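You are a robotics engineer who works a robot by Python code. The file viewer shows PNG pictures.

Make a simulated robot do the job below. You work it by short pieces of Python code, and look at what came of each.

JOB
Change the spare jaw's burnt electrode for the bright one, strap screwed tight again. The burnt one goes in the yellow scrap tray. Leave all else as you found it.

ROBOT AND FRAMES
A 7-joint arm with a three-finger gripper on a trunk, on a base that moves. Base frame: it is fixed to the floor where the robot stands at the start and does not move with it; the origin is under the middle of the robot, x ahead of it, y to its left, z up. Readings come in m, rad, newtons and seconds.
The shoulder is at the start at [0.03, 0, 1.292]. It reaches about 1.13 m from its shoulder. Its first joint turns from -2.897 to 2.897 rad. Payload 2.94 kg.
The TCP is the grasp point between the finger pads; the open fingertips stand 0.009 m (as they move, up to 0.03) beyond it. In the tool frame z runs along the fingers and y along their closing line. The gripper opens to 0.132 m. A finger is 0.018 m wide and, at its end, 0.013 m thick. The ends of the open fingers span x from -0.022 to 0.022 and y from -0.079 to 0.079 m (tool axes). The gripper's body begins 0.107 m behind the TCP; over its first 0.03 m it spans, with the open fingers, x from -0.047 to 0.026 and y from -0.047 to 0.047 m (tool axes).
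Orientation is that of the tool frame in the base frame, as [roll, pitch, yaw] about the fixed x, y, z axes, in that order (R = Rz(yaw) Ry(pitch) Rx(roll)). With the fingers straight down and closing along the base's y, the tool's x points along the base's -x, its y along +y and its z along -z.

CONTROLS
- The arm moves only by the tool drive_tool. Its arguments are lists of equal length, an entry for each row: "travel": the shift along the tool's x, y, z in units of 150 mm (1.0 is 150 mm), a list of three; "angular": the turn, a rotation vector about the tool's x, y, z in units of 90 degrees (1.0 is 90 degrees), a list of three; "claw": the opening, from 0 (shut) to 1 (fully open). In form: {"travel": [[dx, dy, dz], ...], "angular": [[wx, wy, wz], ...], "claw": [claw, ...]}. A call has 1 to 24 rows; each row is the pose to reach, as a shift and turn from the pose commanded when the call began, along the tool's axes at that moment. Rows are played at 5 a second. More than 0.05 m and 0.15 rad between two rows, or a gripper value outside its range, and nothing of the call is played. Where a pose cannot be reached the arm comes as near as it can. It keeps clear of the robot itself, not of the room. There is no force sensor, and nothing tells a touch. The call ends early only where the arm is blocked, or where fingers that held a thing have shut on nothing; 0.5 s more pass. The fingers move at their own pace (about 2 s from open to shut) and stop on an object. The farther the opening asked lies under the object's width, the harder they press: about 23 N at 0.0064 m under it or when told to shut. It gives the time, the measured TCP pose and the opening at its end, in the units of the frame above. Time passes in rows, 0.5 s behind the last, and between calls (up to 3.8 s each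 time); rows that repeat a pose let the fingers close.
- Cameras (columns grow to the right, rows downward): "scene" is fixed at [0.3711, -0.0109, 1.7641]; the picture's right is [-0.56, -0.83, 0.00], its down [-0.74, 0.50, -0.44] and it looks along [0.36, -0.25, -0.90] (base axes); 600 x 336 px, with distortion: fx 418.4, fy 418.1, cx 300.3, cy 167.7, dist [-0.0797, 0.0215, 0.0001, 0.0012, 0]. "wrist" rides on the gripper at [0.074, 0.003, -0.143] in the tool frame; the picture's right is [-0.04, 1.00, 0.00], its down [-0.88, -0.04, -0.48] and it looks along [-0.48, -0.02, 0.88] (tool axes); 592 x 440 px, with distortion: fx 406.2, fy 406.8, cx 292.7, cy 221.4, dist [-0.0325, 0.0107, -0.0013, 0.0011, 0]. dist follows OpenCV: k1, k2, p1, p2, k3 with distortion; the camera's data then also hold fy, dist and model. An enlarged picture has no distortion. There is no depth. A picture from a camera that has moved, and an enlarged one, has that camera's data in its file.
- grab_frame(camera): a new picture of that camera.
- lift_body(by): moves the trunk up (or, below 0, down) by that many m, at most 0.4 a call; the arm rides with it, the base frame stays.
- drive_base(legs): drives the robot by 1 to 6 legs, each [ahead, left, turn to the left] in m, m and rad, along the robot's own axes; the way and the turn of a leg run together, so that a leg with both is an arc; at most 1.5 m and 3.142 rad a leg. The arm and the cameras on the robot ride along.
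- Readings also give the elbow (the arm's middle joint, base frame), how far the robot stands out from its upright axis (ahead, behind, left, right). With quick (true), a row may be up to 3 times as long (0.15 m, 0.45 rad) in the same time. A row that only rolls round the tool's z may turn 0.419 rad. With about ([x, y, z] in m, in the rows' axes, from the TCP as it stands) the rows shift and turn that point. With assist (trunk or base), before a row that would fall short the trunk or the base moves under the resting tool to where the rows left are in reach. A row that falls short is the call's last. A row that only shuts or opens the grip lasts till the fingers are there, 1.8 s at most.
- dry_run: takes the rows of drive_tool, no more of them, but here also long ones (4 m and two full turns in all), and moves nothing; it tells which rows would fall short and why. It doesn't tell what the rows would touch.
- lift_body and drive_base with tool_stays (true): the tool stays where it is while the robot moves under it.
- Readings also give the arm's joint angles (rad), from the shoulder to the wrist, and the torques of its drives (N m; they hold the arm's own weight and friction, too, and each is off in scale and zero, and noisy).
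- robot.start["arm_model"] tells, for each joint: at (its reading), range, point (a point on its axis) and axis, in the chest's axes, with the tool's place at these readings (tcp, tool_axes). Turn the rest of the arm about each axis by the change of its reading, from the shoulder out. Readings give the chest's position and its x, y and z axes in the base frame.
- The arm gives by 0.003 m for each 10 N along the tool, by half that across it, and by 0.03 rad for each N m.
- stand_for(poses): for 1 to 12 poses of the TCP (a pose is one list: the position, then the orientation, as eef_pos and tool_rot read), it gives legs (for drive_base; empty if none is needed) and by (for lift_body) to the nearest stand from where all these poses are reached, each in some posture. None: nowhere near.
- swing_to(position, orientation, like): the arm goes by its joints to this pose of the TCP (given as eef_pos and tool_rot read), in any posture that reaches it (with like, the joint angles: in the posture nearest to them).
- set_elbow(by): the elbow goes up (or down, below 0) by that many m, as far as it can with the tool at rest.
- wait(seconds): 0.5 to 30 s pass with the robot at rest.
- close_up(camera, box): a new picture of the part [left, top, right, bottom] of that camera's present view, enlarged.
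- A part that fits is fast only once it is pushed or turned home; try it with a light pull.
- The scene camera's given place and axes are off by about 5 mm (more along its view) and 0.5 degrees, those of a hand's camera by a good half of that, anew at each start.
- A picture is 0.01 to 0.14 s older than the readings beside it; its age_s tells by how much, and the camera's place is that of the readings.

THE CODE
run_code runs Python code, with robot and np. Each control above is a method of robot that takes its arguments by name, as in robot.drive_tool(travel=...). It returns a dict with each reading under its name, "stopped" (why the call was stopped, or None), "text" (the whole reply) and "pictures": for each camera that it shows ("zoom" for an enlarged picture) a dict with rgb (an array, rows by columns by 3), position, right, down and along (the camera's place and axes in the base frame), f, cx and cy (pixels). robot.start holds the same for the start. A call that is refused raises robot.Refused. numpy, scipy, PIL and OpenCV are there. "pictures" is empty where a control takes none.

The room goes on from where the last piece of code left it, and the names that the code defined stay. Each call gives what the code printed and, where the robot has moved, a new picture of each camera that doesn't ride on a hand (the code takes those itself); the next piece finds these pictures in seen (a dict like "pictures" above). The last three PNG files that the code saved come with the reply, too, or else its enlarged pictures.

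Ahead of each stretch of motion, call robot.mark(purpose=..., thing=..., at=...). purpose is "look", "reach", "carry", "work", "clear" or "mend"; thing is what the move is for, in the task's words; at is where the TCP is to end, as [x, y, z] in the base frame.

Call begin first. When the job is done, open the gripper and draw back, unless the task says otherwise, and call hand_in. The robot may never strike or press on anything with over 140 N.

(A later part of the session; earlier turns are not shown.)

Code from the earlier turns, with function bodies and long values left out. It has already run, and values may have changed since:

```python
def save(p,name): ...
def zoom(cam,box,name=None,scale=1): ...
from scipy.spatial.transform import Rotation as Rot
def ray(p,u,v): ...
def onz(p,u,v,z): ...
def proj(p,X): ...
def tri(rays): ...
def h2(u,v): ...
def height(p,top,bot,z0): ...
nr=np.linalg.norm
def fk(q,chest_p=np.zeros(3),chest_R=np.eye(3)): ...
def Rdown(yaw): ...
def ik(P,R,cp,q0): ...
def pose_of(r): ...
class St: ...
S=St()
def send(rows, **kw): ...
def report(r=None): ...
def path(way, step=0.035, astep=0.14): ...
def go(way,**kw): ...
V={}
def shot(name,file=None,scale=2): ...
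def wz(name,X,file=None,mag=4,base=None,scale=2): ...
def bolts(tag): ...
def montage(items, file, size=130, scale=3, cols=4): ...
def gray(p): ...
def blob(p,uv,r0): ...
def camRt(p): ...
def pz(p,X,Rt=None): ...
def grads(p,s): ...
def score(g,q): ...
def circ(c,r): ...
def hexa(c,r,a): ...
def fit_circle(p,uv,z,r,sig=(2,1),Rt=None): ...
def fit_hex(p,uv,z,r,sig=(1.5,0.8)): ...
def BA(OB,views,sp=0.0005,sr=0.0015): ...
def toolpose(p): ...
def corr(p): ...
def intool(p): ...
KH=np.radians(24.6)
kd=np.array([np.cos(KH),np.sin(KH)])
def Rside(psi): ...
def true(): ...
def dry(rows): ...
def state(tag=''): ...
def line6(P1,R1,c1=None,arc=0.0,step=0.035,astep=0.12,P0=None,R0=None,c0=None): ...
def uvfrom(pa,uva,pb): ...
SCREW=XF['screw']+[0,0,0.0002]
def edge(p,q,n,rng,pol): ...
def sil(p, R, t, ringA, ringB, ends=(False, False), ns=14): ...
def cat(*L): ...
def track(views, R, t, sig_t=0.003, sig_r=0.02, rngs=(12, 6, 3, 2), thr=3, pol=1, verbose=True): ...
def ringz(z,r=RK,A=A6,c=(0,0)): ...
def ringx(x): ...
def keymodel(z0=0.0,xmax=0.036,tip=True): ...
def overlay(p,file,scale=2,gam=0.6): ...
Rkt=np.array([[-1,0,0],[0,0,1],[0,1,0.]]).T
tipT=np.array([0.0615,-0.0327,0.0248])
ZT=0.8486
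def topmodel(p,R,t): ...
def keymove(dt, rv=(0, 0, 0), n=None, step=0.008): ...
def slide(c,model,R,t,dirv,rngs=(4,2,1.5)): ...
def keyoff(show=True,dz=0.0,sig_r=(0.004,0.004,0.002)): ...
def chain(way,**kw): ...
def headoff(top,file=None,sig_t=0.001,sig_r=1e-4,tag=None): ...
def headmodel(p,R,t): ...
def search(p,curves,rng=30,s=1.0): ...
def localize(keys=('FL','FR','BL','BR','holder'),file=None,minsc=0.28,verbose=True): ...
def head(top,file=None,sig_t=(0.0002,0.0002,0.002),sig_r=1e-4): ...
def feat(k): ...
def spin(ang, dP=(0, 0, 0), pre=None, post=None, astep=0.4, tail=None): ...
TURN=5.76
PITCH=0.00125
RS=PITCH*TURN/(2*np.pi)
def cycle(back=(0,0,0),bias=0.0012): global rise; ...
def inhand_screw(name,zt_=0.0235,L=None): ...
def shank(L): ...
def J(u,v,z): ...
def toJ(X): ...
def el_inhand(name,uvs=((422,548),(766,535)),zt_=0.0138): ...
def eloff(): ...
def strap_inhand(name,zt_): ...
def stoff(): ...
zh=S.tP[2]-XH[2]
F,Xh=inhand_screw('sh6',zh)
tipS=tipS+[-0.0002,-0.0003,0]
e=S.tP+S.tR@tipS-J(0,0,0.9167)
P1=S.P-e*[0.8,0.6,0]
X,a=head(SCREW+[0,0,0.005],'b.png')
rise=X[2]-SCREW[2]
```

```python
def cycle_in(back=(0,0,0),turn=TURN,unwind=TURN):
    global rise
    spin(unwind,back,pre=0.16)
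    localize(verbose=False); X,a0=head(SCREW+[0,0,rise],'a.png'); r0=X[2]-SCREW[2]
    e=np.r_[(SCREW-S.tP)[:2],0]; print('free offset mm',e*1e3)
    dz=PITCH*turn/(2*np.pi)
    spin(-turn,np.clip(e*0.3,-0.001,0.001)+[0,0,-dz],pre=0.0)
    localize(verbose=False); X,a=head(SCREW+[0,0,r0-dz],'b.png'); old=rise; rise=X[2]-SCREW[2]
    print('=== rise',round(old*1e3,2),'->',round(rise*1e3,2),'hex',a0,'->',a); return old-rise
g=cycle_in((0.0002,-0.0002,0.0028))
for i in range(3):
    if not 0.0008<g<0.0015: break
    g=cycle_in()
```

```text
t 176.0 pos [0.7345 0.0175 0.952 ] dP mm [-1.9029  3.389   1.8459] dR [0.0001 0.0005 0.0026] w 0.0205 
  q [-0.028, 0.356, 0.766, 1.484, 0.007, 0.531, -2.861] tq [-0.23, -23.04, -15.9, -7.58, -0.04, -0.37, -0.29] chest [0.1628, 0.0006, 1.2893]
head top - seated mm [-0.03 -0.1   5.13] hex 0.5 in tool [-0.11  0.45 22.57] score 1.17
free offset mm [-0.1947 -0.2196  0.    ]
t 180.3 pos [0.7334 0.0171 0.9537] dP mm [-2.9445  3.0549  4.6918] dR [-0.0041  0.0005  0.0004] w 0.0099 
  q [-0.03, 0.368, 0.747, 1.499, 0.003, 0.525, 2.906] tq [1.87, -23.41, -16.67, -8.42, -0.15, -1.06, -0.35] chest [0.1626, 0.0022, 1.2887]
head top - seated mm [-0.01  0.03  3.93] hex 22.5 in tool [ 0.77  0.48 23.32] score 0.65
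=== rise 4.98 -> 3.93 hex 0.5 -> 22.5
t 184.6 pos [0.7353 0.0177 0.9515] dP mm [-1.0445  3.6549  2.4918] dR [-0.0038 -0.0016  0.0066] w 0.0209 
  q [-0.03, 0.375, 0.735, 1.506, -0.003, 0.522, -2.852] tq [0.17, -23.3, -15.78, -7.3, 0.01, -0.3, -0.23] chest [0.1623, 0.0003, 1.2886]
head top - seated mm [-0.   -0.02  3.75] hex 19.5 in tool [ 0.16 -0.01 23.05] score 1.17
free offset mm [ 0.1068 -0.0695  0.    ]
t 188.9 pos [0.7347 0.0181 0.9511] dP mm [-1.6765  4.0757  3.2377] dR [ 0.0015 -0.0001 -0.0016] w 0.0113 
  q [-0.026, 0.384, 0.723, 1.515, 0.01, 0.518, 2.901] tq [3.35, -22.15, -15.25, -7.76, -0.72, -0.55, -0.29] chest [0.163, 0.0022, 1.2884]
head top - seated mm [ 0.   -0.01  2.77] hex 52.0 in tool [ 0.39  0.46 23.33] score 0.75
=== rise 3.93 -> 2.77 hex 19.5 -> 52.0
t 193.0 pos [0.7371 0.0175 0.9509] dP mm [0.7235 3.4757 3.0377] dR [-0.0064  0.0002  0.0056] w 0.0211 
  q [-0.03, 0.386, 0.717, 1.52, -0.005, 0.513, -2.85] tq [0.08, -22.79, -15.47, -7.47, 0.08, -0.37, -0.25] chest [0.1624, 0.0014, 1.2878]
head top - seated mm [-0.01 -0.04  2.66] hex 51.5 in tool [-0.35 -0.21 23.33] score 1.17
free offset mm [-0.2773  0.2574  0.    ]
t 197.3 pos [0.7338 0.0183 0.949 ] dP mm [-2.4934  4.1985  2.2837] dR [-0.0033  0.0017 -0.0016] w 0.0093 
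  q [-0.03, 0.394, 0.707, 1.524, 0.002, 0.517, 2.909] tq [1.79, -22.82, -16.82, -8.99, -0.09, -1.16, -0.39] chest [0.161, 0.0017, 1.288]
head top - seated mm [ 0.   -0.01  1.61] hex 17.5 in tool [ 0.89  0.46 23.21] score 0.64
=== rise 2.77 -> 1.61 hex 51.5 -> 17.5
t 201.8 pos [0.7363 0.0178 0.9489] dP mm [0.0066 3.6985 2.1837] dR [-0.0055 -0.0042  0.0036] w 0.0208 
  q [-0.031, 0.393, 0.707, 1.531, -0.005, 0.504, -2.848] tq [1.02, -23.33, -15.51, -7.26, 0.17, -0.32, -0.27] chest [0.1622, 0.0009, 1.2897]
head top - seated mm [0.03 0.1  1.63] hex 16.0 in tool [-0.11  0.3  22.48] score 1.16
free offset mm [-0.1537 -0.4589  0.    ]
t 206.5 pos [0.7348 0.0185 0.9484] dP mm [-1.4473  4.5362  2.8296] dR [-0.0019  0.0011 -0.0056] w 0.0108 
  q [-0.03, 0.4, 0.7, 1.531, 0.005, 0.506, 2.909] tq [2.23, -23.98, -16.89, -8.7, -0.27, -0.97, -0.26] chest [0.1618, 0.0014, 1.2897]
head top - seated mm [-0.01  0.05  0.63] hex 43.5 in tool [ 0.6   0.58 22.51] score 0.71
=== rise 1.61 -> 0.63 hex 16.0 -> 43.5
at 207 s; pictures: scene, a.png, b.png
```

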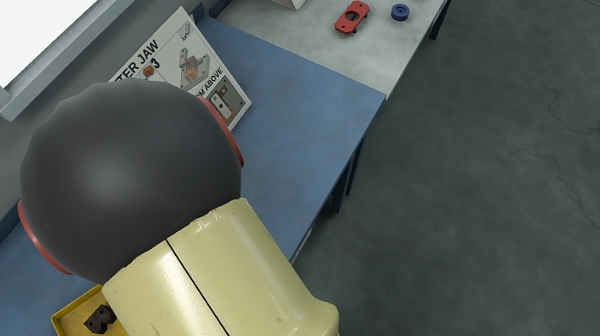

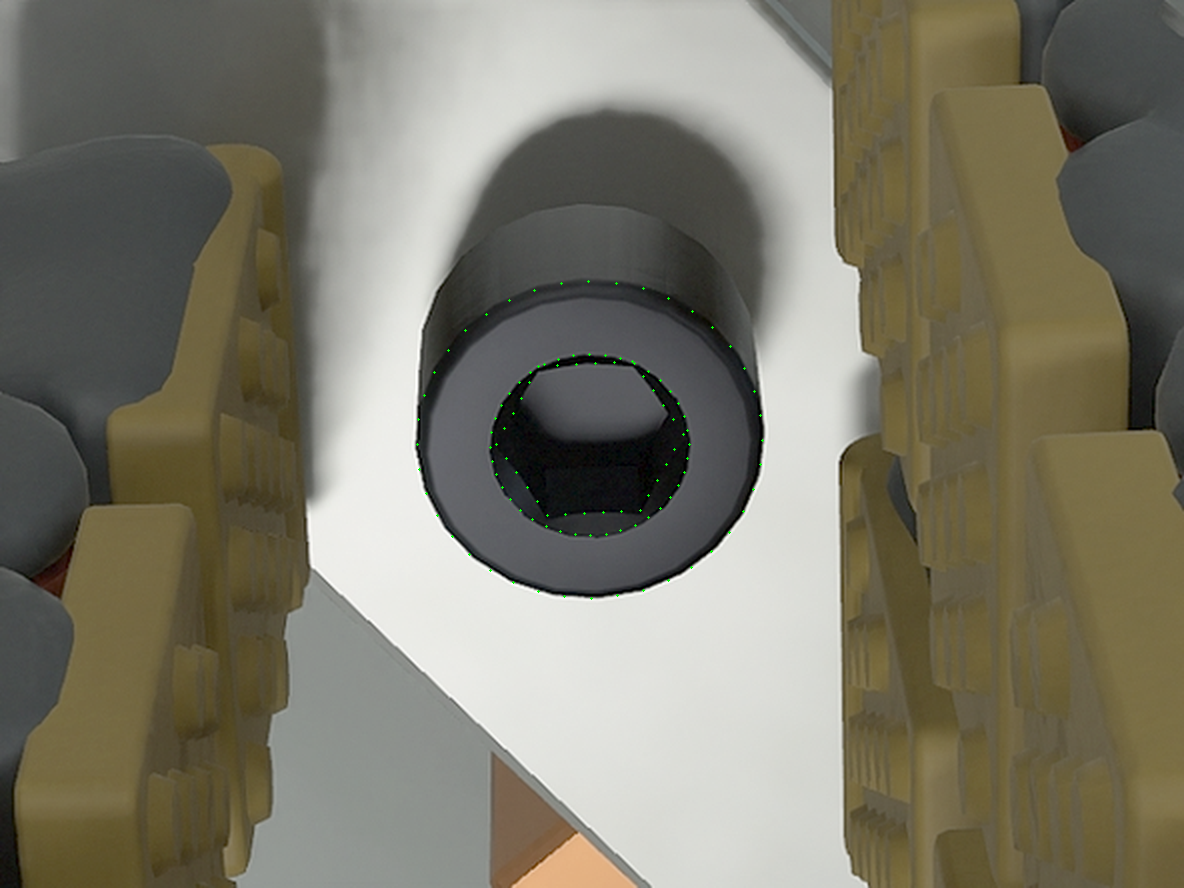

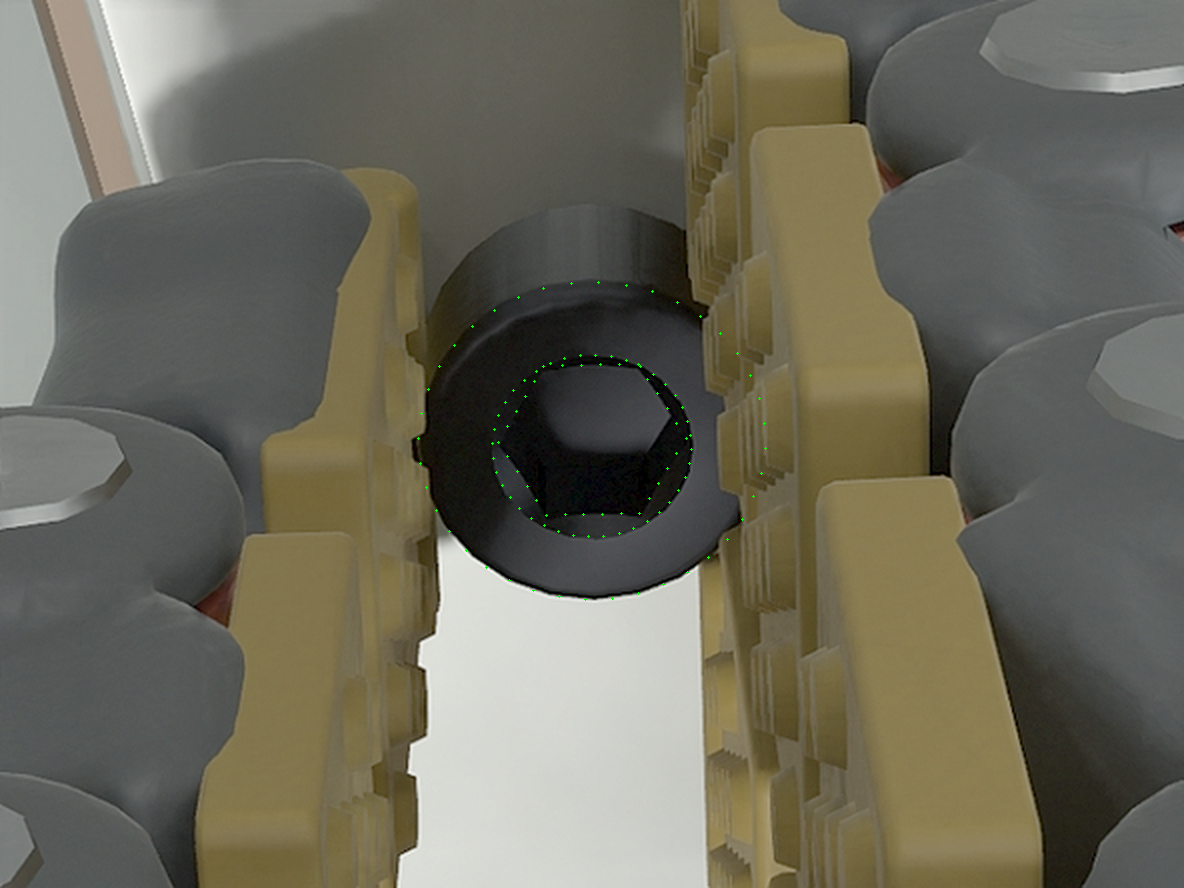

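```python
spin(np.radians(215),(0,0.0004,0.0005),pre=0.16)
localize(); X,a0=head(SCREW+[0,0,0.0005],'a.png')
spin(-np.radians(115),(0,0,-0.0004),pre=0.0)
localize(); X,a1=head(SCREW+[0,0,0.0002],'b.png')
slip=((a1-(a0-115))+15)%60-15; print('slip',slip)
if slip<8:
    spin(-np.radians(40),(0,0,-0.0001))
    localize(); X,a2=head(SCREW,'c.png'); slip=((a2-(a1-40))+10)%60-10; print('slip',slip)
```

```text
t 209.7 pos [0.7353 0.0177 0.9483] dP mm [-0.9473  3.3362  2.2296] dR [-0.0017  0.0009  0.0001] w 0.0209 
  q [-0.03, 0.4, 0.698, 1.531, 0.002, 0.511, -0.845] tq [-0.26, -22.87, -15.78, -7.39, 0.01, -0.15, -0.23] chest [0.162, 0.0008, 1.2897]
loc89 ['FL 0.92', 'FR 0.68', 'BL 0.16', 'BR 0.84', 'holder 1.00'] res [0.1 0.1 0.2 0.3] corr [-0.6   0.6   1.36 -0.46 -0.27 -0.28] 
  TCP [0.7356 0.0174 0.9496] off [-0.66  3.06  3.5 ] z axis [-0.0025  0.0023 -1.    ] yaw -129.94
head top - seated mm [ 0.04 -0.03  0.31] hex 41.5 in tool [ 1.64 -0.55 24.56] score 0.77
t 212.4 pos [0.734  0.0168 0.948 ] dP mm [-2.2473  2.4362  2.3296] dR [-0.0054 -0.0008  0.0011] w 0.0098 
  q [-0.031, 0.398, 0.7, 1.536, -0.009, 0.503, 1.173] tq [-3.01, -24.02, -16.32, -7.82, 0.97, -0.6, -0.39] chest [0.1627, 0.0012, 1.2894]
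loc91 ['FL 0.78', 'FR 0.73', 'BL 0.69', 'BR 0.13', 'holder 0.23'] res [1.3 0.6 0.6] corr [-0.03 -0.51  0.35 -0.28  0.01 -0.21] 
  TCP [0.7348 0.0152 0.9483] off [-1.44  0.79  2.6 ] z axis [ 0.0008 -0.0061 -1.    ] yaw 115.04
head top - seated mm [-0.02 -0.01 -0.3 ] hex 56.5 in tool [ 0.79  0.39 23.86] score 0.69
slip 10.0
at 212 s; pictures: scene, a.png, b.png
```

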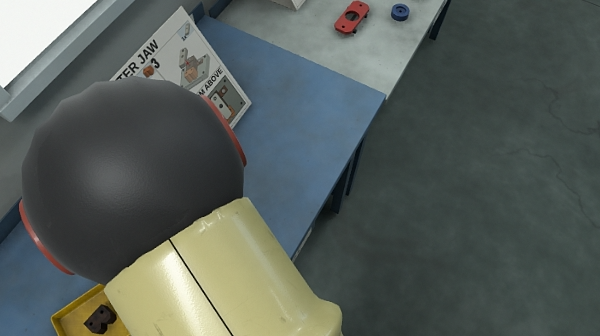

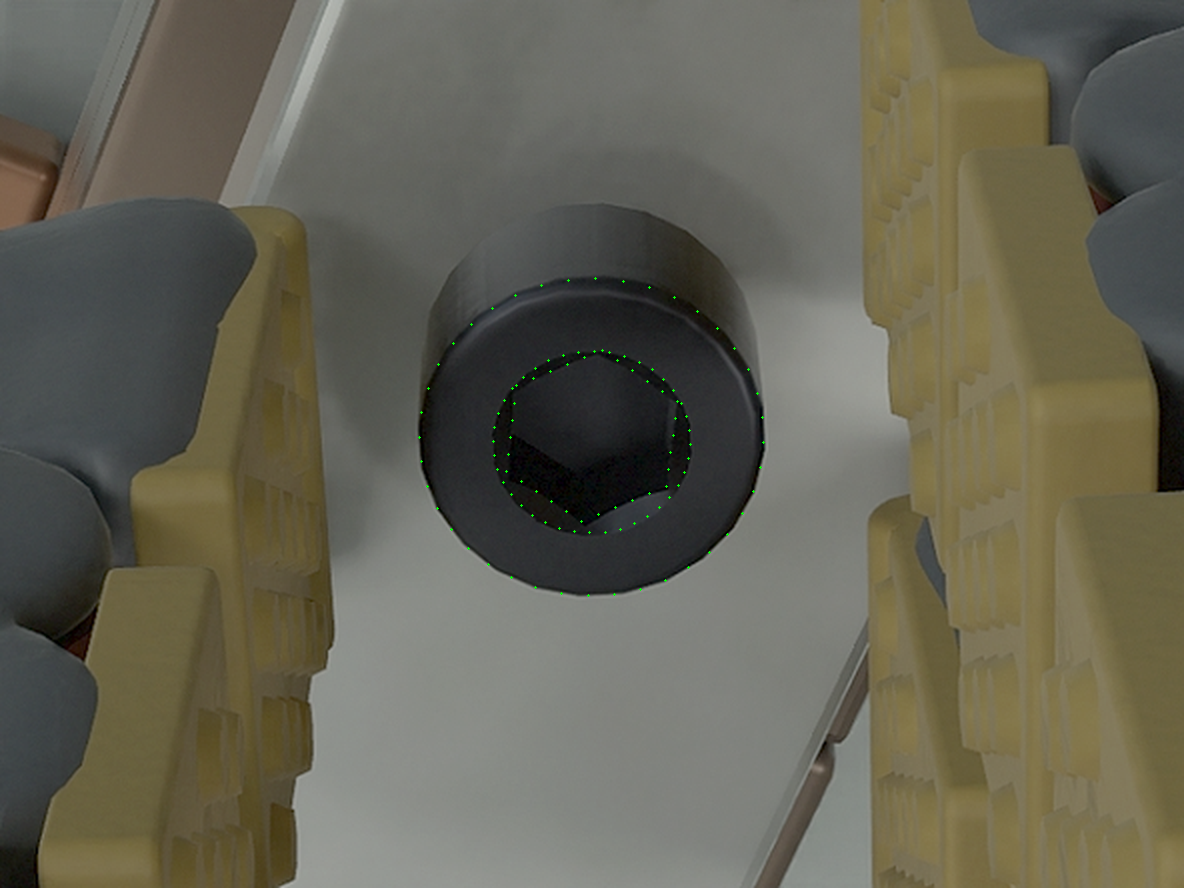

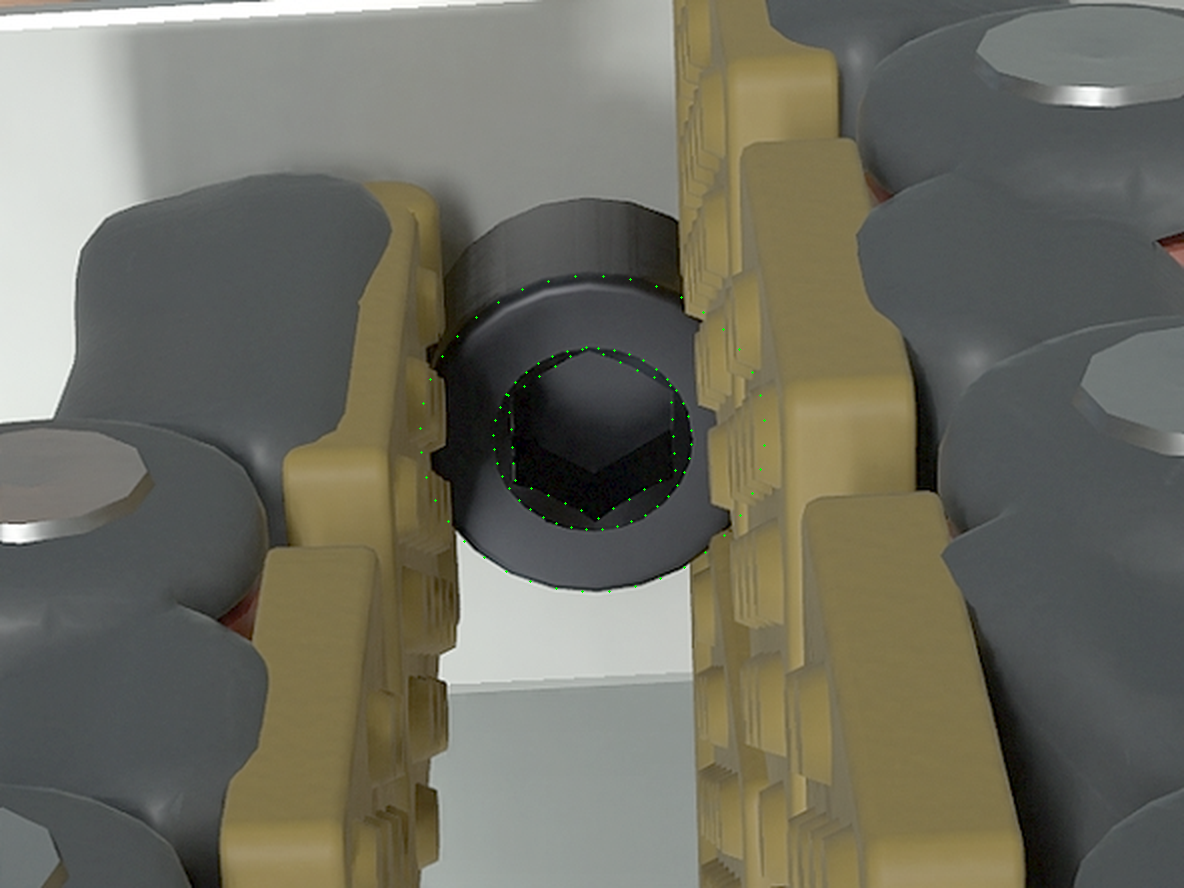

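```python
spin(-np.radians(40),(0,-0.0002,-0.0001))
localize(); X,a2=head(SCREW,'c.png'); slip=((a2-(a1-40))+10)%60-10; print('slip',slip)
```

```text
t 213.3 pos [0.7335 0.0189 0.9495] dP mm [-2.7473  4.7362  3.9296] dR [-0.0014 -0.0028  0.0052] w 0.0098 
  q [-0.03, 0.398, 0.698, 1.536, 0.003, 0.504, 1.855] tq [-1.61, -24.09, -17.04, -8.75, 0.27, -0.9, 0.01] chest [0.1625, 0.0016, 1.2894]
loc93 ['FL 0.76', 'FR 0.90', 'BR 0.80', 'holder 1.11'] res [0.4 1.  0.9 0.3] corr [-0.07  0.23  0.63  0.17  1.41  4.62] 
  TCP [0.7342 0.0152 0.9485] off [-2.02  1.08  2.94] z axis [-0.0016  0.0005 -1.    ] yaw 75.33
head top - seated mm [-0.01  0.    0.15] hex 21.5 in tool [ 0.79  0.48 23.66] score 0.62
slip 5.0
at 213 s; pictures: scene, c.png
```

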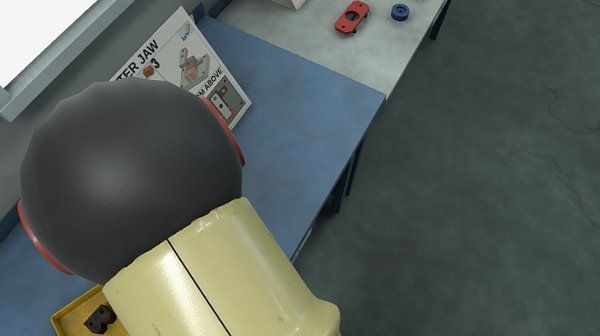

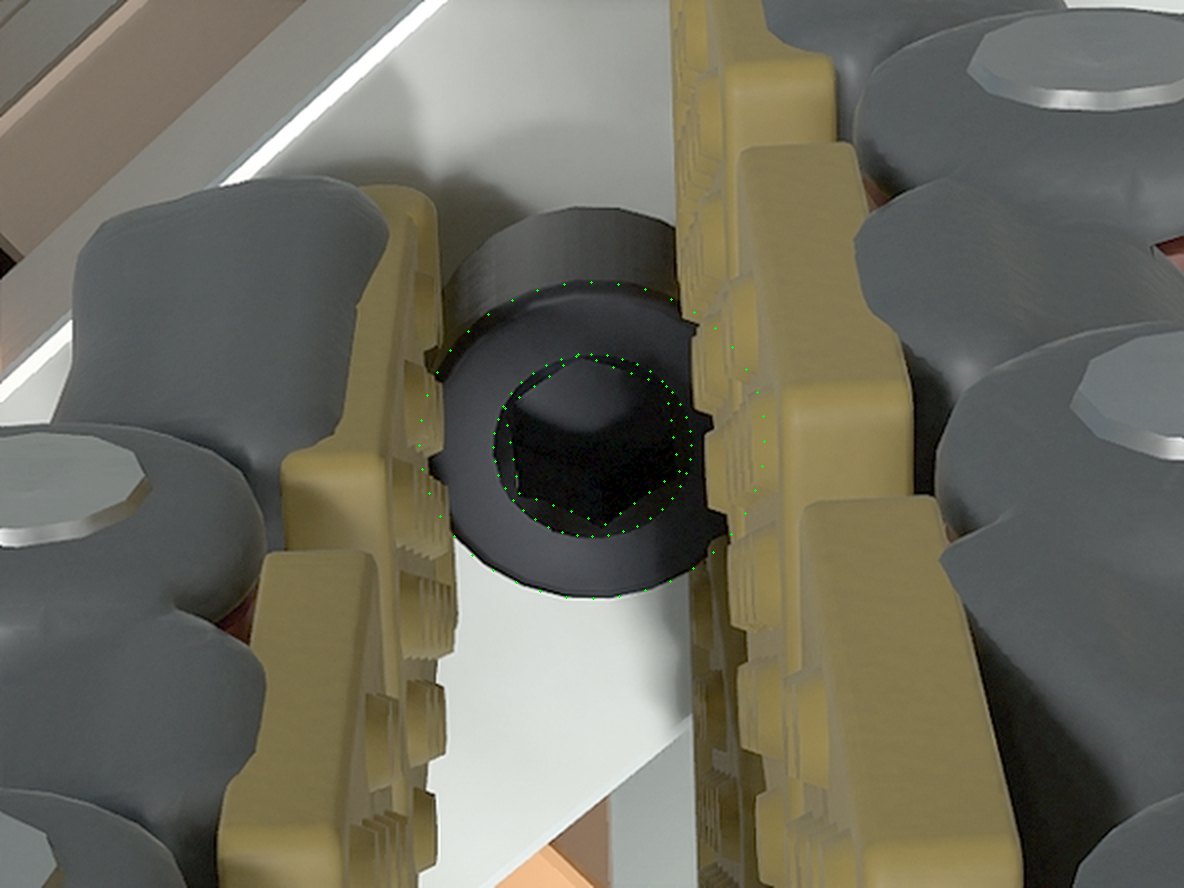

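```python
spin(-np.radians(20),(0,0,0))
localize(); X,a3=head(SCREW,'c.png'); slip=((a3-(a2-20))+10)%60-10; print('slip',slip)
print([o['joint torques'][6] for P,R,o in S.log[-16:]])
```

```text
t 213.8 pos [0.7344 0.0184 0.9487] dP mm [-1.8473  4.2362  3.1296] dR [-0.0018  0.0045  0.0043] w 0.0113 
  q [-0.03, 0.403, 0.695, 1.531, 0.002, 0.515, 2.208] tq [1.33, -23.96, -16.67, -8.65, 0.19, -1.18, -0.14] chest [0.1621, 0.0005, 1.288]
loc95 ['FL 0.76', 'FR 0.11', 'BL 0.99', 'BR 0.90', 'holder 1.22'] res [0.8 0.5 0.6 0.2] corr [-0.1   0.07  0.35  0.47  0.72 -0.39] 
  TCP [0.7345 0.0162 0.9485] off [-1.75  2.03  2.9 ] z axis [-0.0048  0.     -1.    ] yaw 55.26
head top - seated mm [-0.09  0.07  0.1 ] hex 17.5 in tool [ 0.03  0.44 23.66] score 0.48
slip 16.0
[-0.25, -0.24, -0.36, -0.32, -0.29, -0.35, -0.23, -0.29, -0.25, -0.39, -0.27, -0.26, -0.23, -0.39, 0.01, -0.14]
at 214 s; pictures: scene, c.png
```

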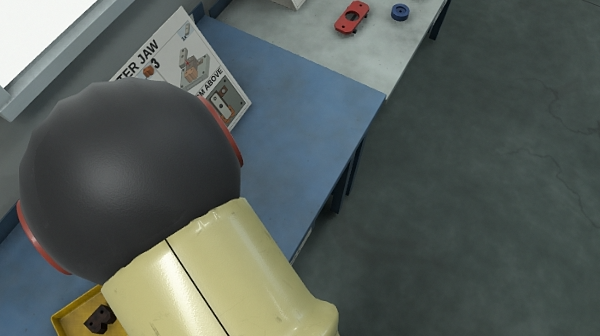

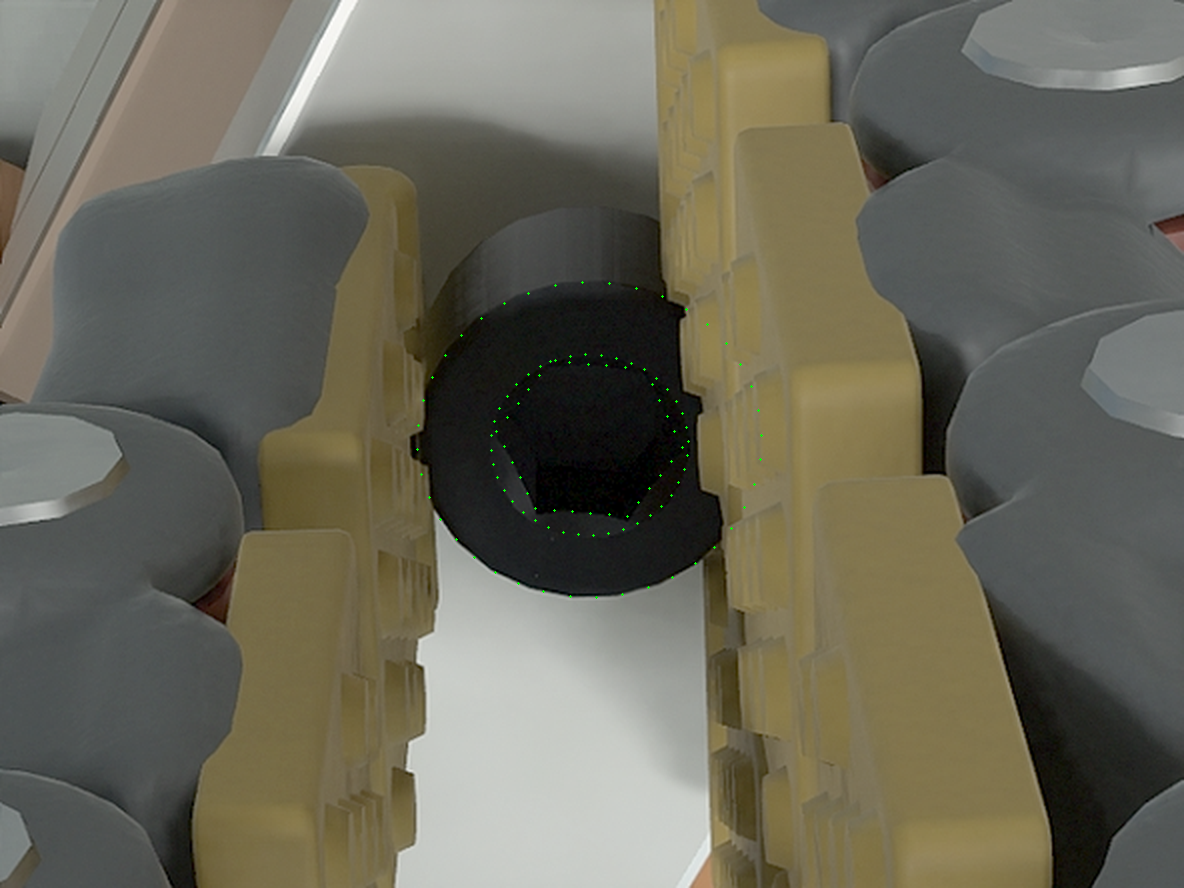

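```python
robot.mark(purpose='clear',thing='strap screw',at=[SCREW[0],SCREW[1],0.972])
go([(S.P,None,0.17),(S.P+[0,0,0.022],S.yaw+0.28,0.17,0.011)])
localize(); X,HEX=head(SCREW,'c.png')
w=corr(V['k7']); tipk=onz(w,*h2(457,82),ZT+0.004); endk=onz(w,*h2(601,410),ZT+0.004); print(tipk,endk)
robot.mark(purpose='reach',thing='hex key',at=[0.5095,0.2715,0.8785])
S.tilt=Rot.from_rotvec([0.003,0.0,0.0]).as_matrix(); off=np.array([0.0006,0.0023,0.0028])
Gk=np.r_[endk[:2]-0.0315*kd,0.889]; print(Gk)
go([(np.array([0.56,0.215,0.965])-off,np.pi+KH-0.4,0.17),(Gk+[0.004,-0.005,0.025]-off,np.pi+KH-0.08,0.17),(Gk-off,np.pi+KH,0.17,0.015)],astep=0.147)
state(); shot('k8','a.png'); wz('k8f',[297,185],'b.png',mag=4); q=corr(wz('k8a',[265,60],mag=3))
Rk0=np.array([[kd[0],kd[1],0],[0,0,-1],[-kd[1],kd[0],0]]).T; print(np.linalg.det(Rk0))
R,t=track([(q,keymodel())],Rk0,np.r_[tipk[:2],ZT+0.003],sig_t=[0.003,0.003,0.001],sig_r=np.array([1e-4,1e-4,0.03]),rngs=(20,10,4,2))
print('key tip',t,'heading',np.degrees(np.arctan2(R[1,0],R[0,0])),'tip in tool',S.tR.T@(t-S.tP)*1e3)
```

```text
t 215.4 pos [0.7357 0.0167 0.9712] dP mm [-0.5473  2.5362  3.6296] dR [-0.0013 -0.0051  0.0043] w 0.022 
  q [-0.028, 0.361, 0.684, 1.553, 0.002, 0.532, 1.925] tq [0.25, -22.65, -16.14, -7.91, 0.2, -0.25, -0.25] chest [0.1622, 0.0003, 1.288]
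loc97 ['FL 0.81', 'FR 0.90', 'BR 0.83', 'holder 1.16'] res [0.4 0.3 0.4 0.1] corr [ 0.46  0.51  0.66 -0.01 -0.28 -0.85] 
  TCP [0.7355 0.0152 0.9711] off [-0.71  1.01  3.49] z axis [ 0.004 -0.    -1.   ] yaw 71.26
head top - seated mm [ 0.03 -0.01 -0.23] hex 19.5 in tool [ 0.41 -1.02 46.59] score 1.00
[0.4686 0.217  0.8526] [0.5387 0.2845 0.8526]
[0.5101 0.2714 0.889 ]
t 219.7 pos [0.5081 0.2713 0.8886] dP mm [-1.4023  2.1759  2.4   ] dR [-0.0011  0.002   0.0012] w 0.022 
  q [-0.698, 0.293, 0.873, 1.759, 0.009, 0.213, 0.26] tq [0.75, -18.67, -12.55, -4.9, 0.13, -0.36, -0.29] chest [0.1608, 0.0048, 1.2888]
 true [0.5079 0.2715 0.8869] true-cmd mm [-1.59  2.36  0.71] rot vs cmd [-1.8  1.8 -1. ] z axis [-0.0018  0.0012 -1.    ] x heading -155.46
0.9999999999999999
   n 186 med|r| 0.10 mean -0.09
key tip [0.4665 0.2172 0.8515] heading 24.303358048399947 tip in tool [ 60.1338 -32.2123  35.4492]
at 220 s; pictures: scene, c.png, a.png, b.png
```

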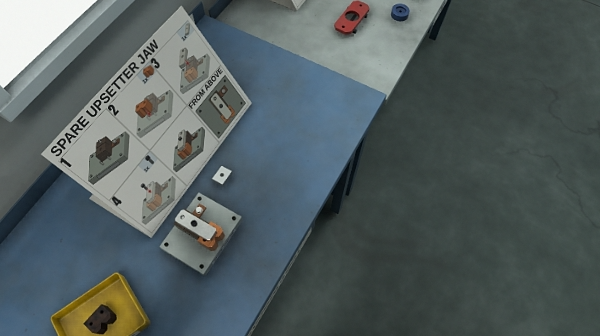

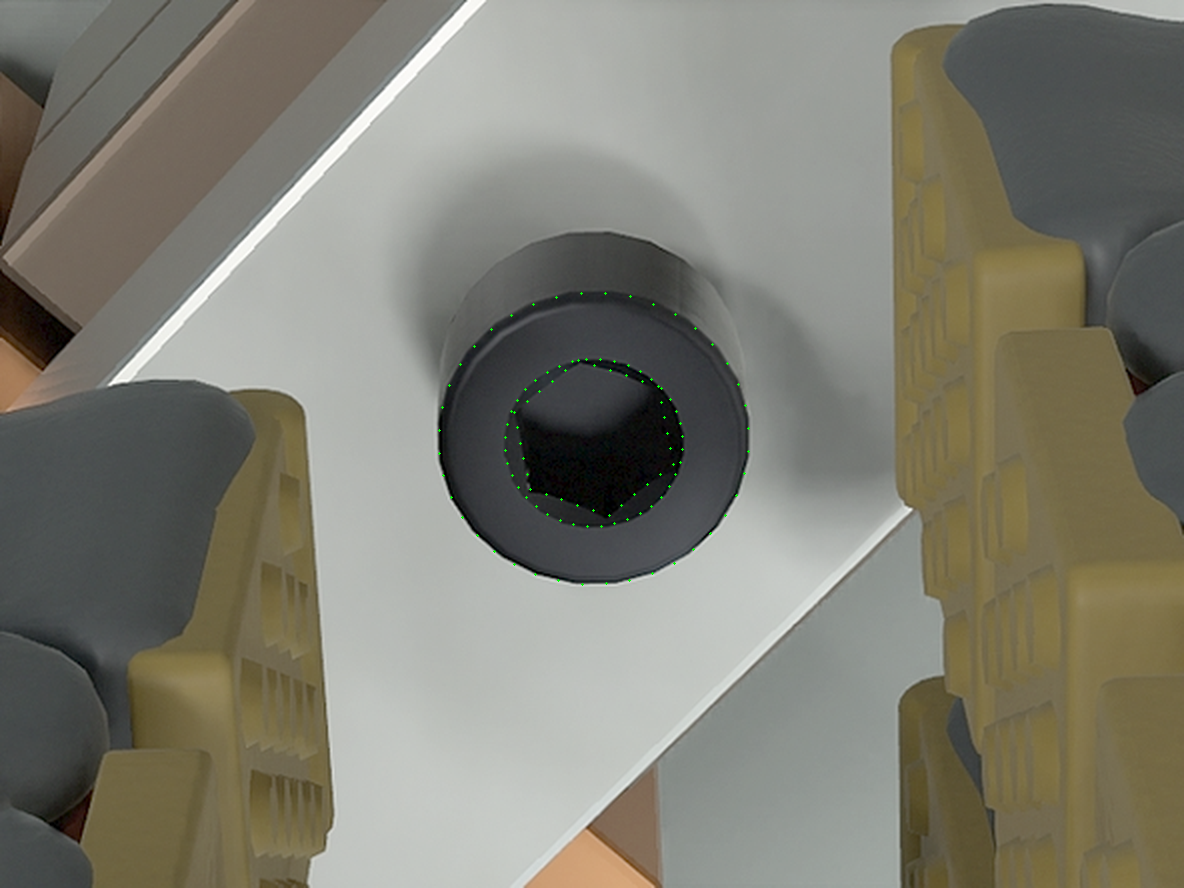

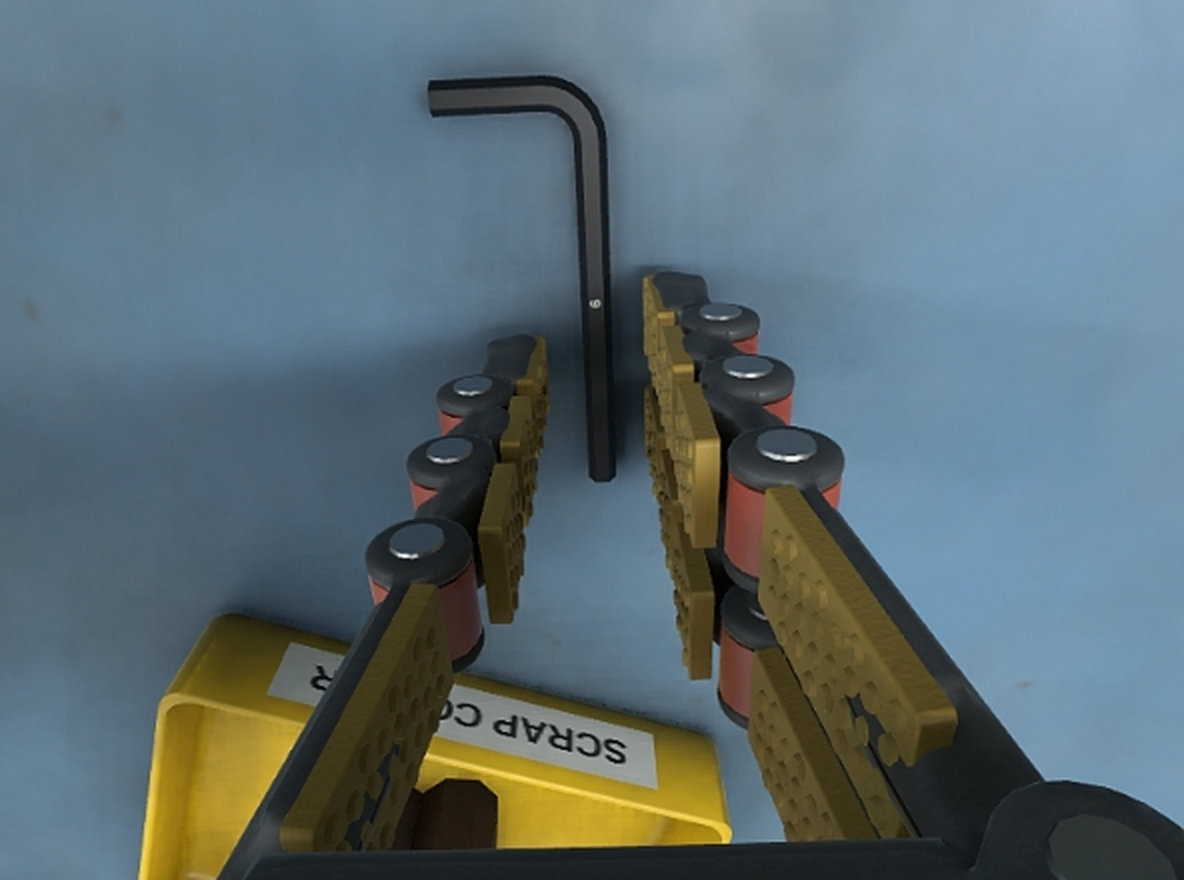

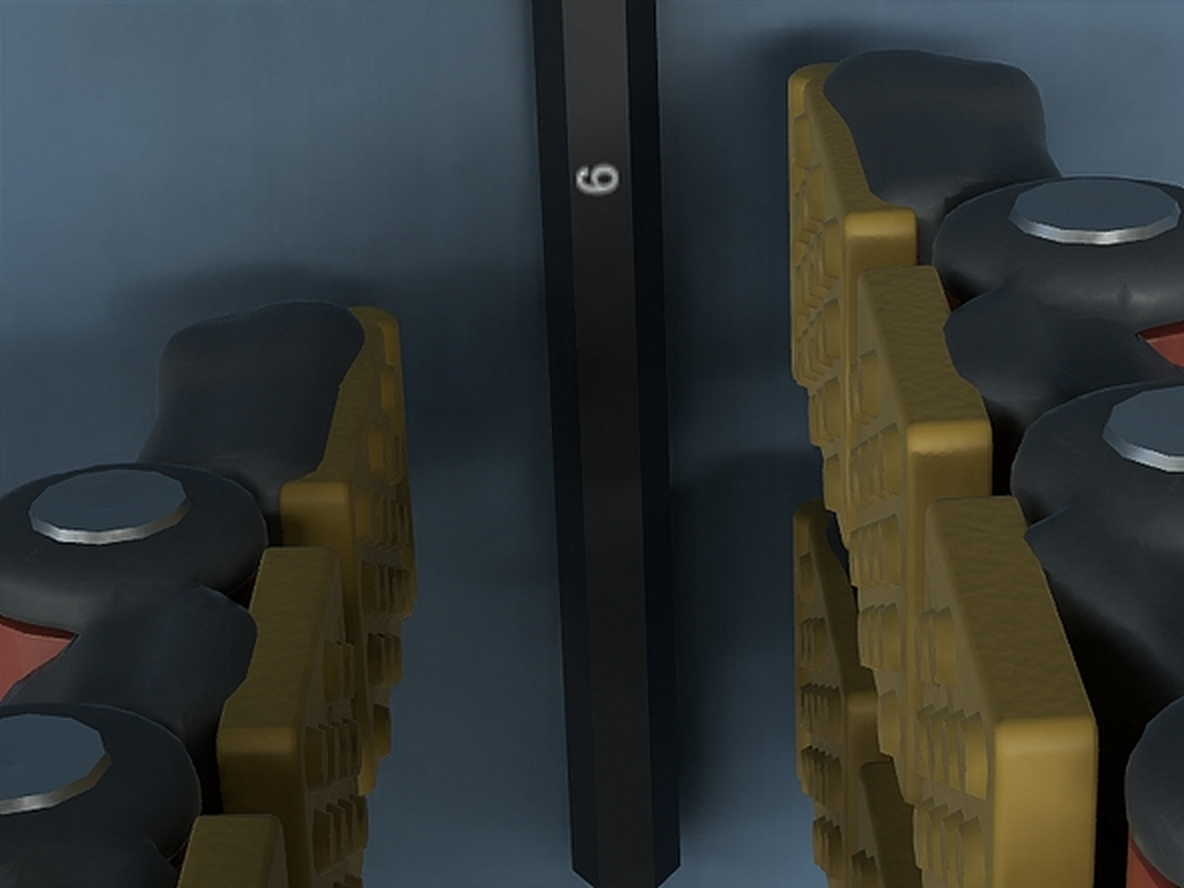

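```python
P0=S.P.copy()
go([(P0+[0,0,-0.005],None,0.125,0.006),(P0+[0,0,-0.0103],None,0.10,0.006),(P0+[0,0,-0.0103],None,0.0)])
state(); KEYPICK2=(S.P.copy(),S.R.copy())
PSI=np.radians(49.5); R49=Rside(PSI)
robot.mark(purpose='carry',thing='hex key',at=(SCREW-R49@tipT).tolist())
go([(S.P+[0,0,0.012],None,0.0,0.012),(S.P+[0.012,-0.012,0.065],None,0.0,0.03)])
shot('k9','a.png'); wz('k9f',[297,185],'b.png',mag=4); F=intool(wz('k9a',[265,45],mag=4))
R,t=track([(F,keymodel())],Rkt,tipT,sig_r=0.003,rngs=(25,12,6,3,2)); print(t*1e3,Rot.from_matrix(R@Rkt.T).as_rotvec()); S.tipT=t.copy(); S.Rkt=R.copy()
```

```text
t 221.4 pos [0.5083 0.2717 0.8783] dP mm [-1.2023  2.5759  2.4   ] dR [ 0.0037 -0.0013 -0.0017] w 0.0074 
  q [-0.696, 0.314, 0.883, 1.745, 0.023, 0.19, 0.248] tq [-0.04, -19.34, -12.3, -4.49, 0.03, -0.26, -0.27] chest [0.1607, 0.0045, 1.2888]
 true [0.5083 0.2703 0.8772] true-cmd mm [-1.23  1.17  1.35] rot vs cmd [ 4.8 -0.3  0.2] z axis [ 0.0003  0.0078 -1.    ] x heading -155.39
t 222.5 pos [0.5209 0.2598 0.943 ] dP mm [-0.6023  2.6759  2.1   ] dR [ 0.0037 -0.0013 -0.0017] w 0.0074 
  q [-0.654, 0.185, 0.82, 1.826, 0.016, 0.302, 0.211] tq [-0.19, -18.1, -13.52, -5.78, 0.13, -0.19, -0.33] chest [0.1593, 0.003, 1.289]
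   n 151 med|r| 0.10 mean -0.00
[ 60.5883 -32.8366  24.9239] [ 0.0004 -0.0009  0.0023]
at 223 s; pictures: scene, a.png, b.png
```

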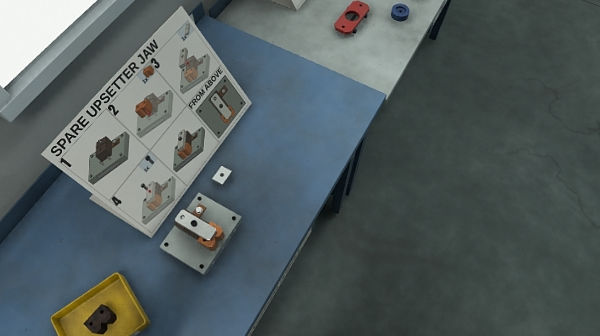

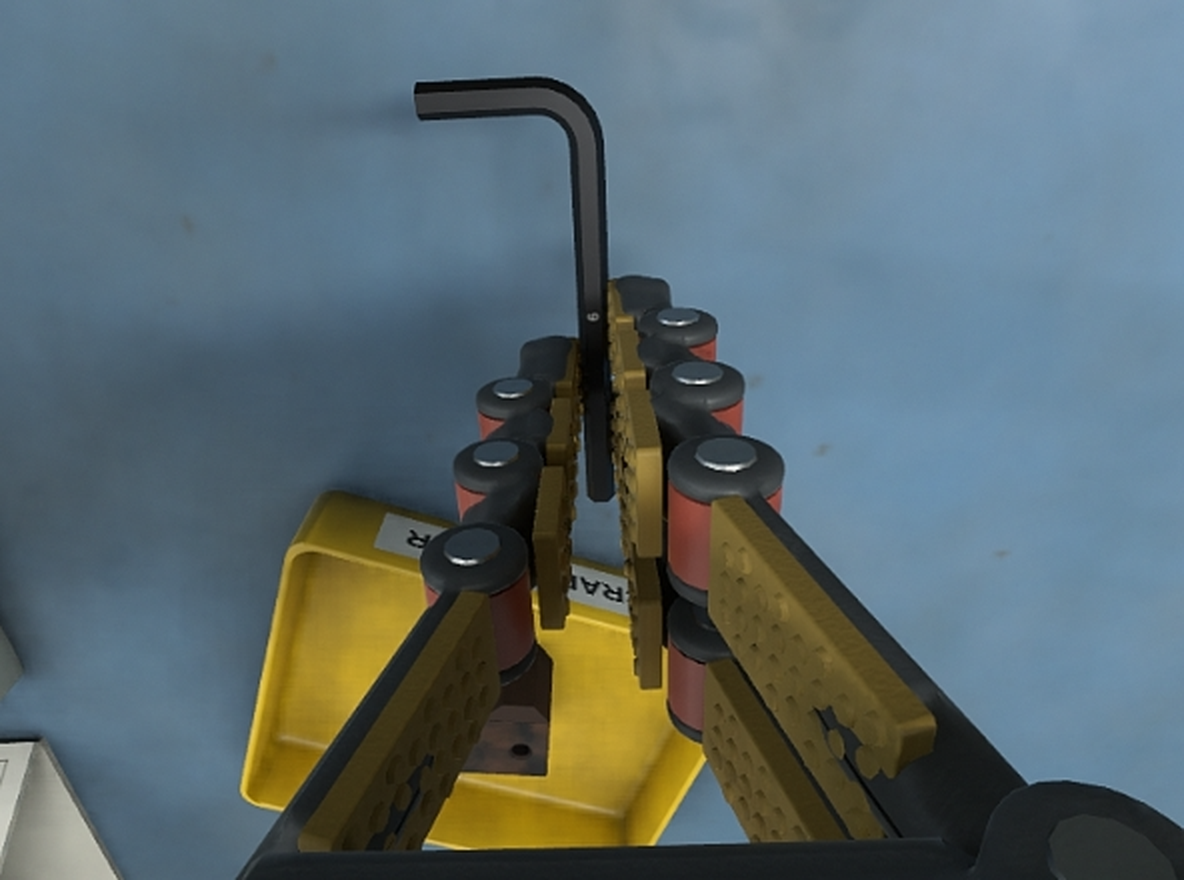

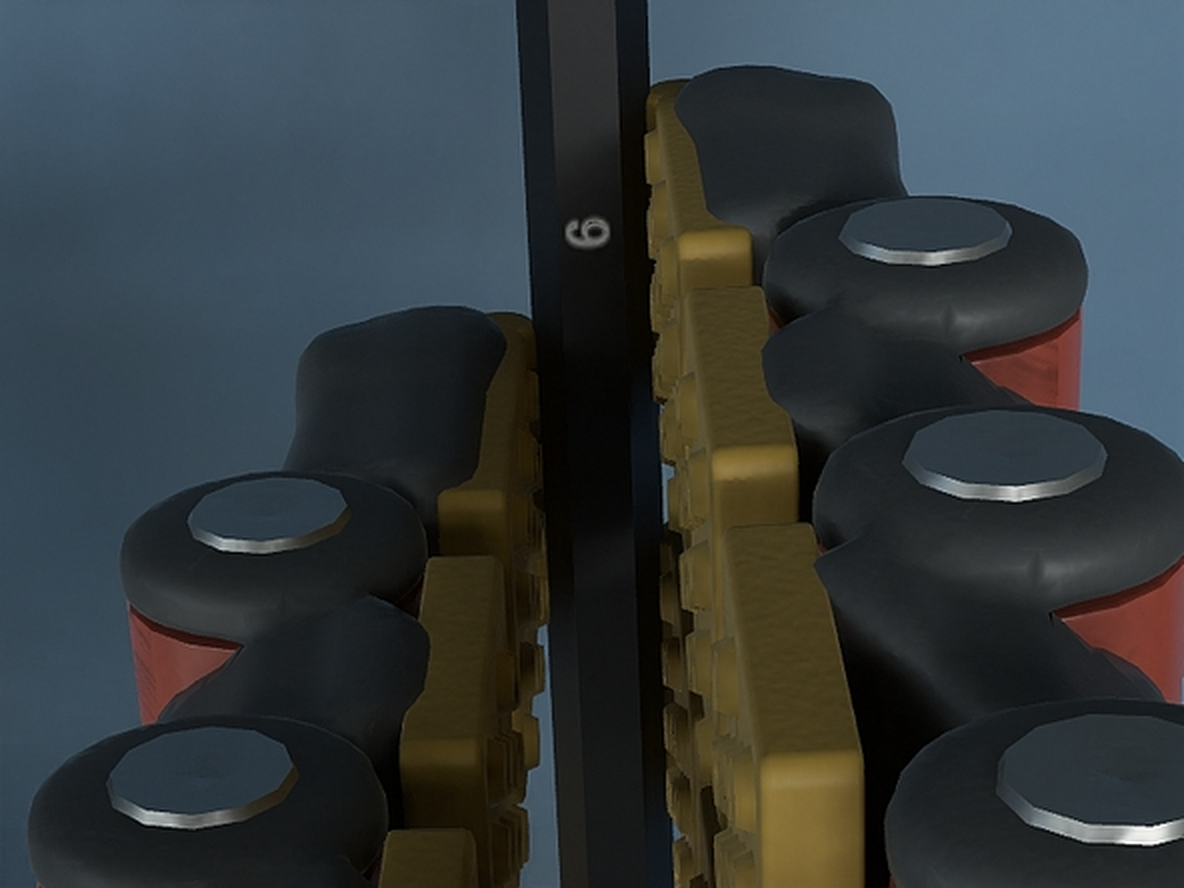

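```python
Rk=Rot.from_rotvec([0.003,0.003,0]).as_matrix()@R49
send(line6(SCREW+[0,0,0.022]-Rk@S.tipT-np.array([0.0007,0.0,0.001]),Rk,arc=0.028)); report()
d=keyoff(show=False)
if nr(d[:2])<0.005:
    keymove(np.array([0,0,0.0025])-d)
    d=keyoff()
```

```text
t 226.9 pos [ 0.764  -0.0406  0.9804] dP mm [-0.1455  1.9005  2.1302] dR [-0.0029 -0.0057 -0.0037] w 0.0074 
  q [0.546, 0.531, 1.384, 0.939, 1.73, 1.527, -1.293] tq [-0.17, -21.77, -12.64, -5.89, 0.9, 1.96, -0.22] chest [0.1627, -0.0017, 1.2869]
wrist only [-0.1   0.71 22.17] scene slide 0.3
tip-screw mm [ 0.11  0.92 22.11] axis [0.0033 0.0004 1.    ] arm heading -40.76 | in hand [ 60.85 -32.79  25.03] [ 3.  -1.3  3.5] | cam shift [-0.31 -1.1  -0.05] true-cmd [0.39 0.48 1.45] [-3.4 -4.3 -3.3]
t 227.9 pos [ 0.763  -0.0396  0.9616] dP mm [-1.0362  3.8167  2.9399] dR [-0.0023 -0.0049 -0.0027] w 0.0074 
  q [0.546, 0.588, 1.377, 0.902, 1.73, 1.529, -1.307] tq [1.02, -21.89, -12.11, -5.67, 0.74, 1.89, -0.23] chest [0.1628, -0.0018, 1.287]
   n 205 med|r| 0.31 mean 0.03
   n 117 med|r| 0.11 mean -0.09
   n 171 med|r| 0.19 mean -0.10
wrist only [-1.05  0.71  3.25] scene slide 0.49
tip-screw mm [-0.71  1.05  3.16] axis [0.0076 0.0035 1.    ] arm heading -40.94 | in hand [ 60.85 -32.76  24.87] [ 6.5 -2.2  4.3] | cam shift [ 0.15 -0.9   1.39] true-cmd [-0.42  1.48  2.14] [-4.4 -2.9 -5.4]
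at 228 s; pictures: scene, a.png, b.png
```

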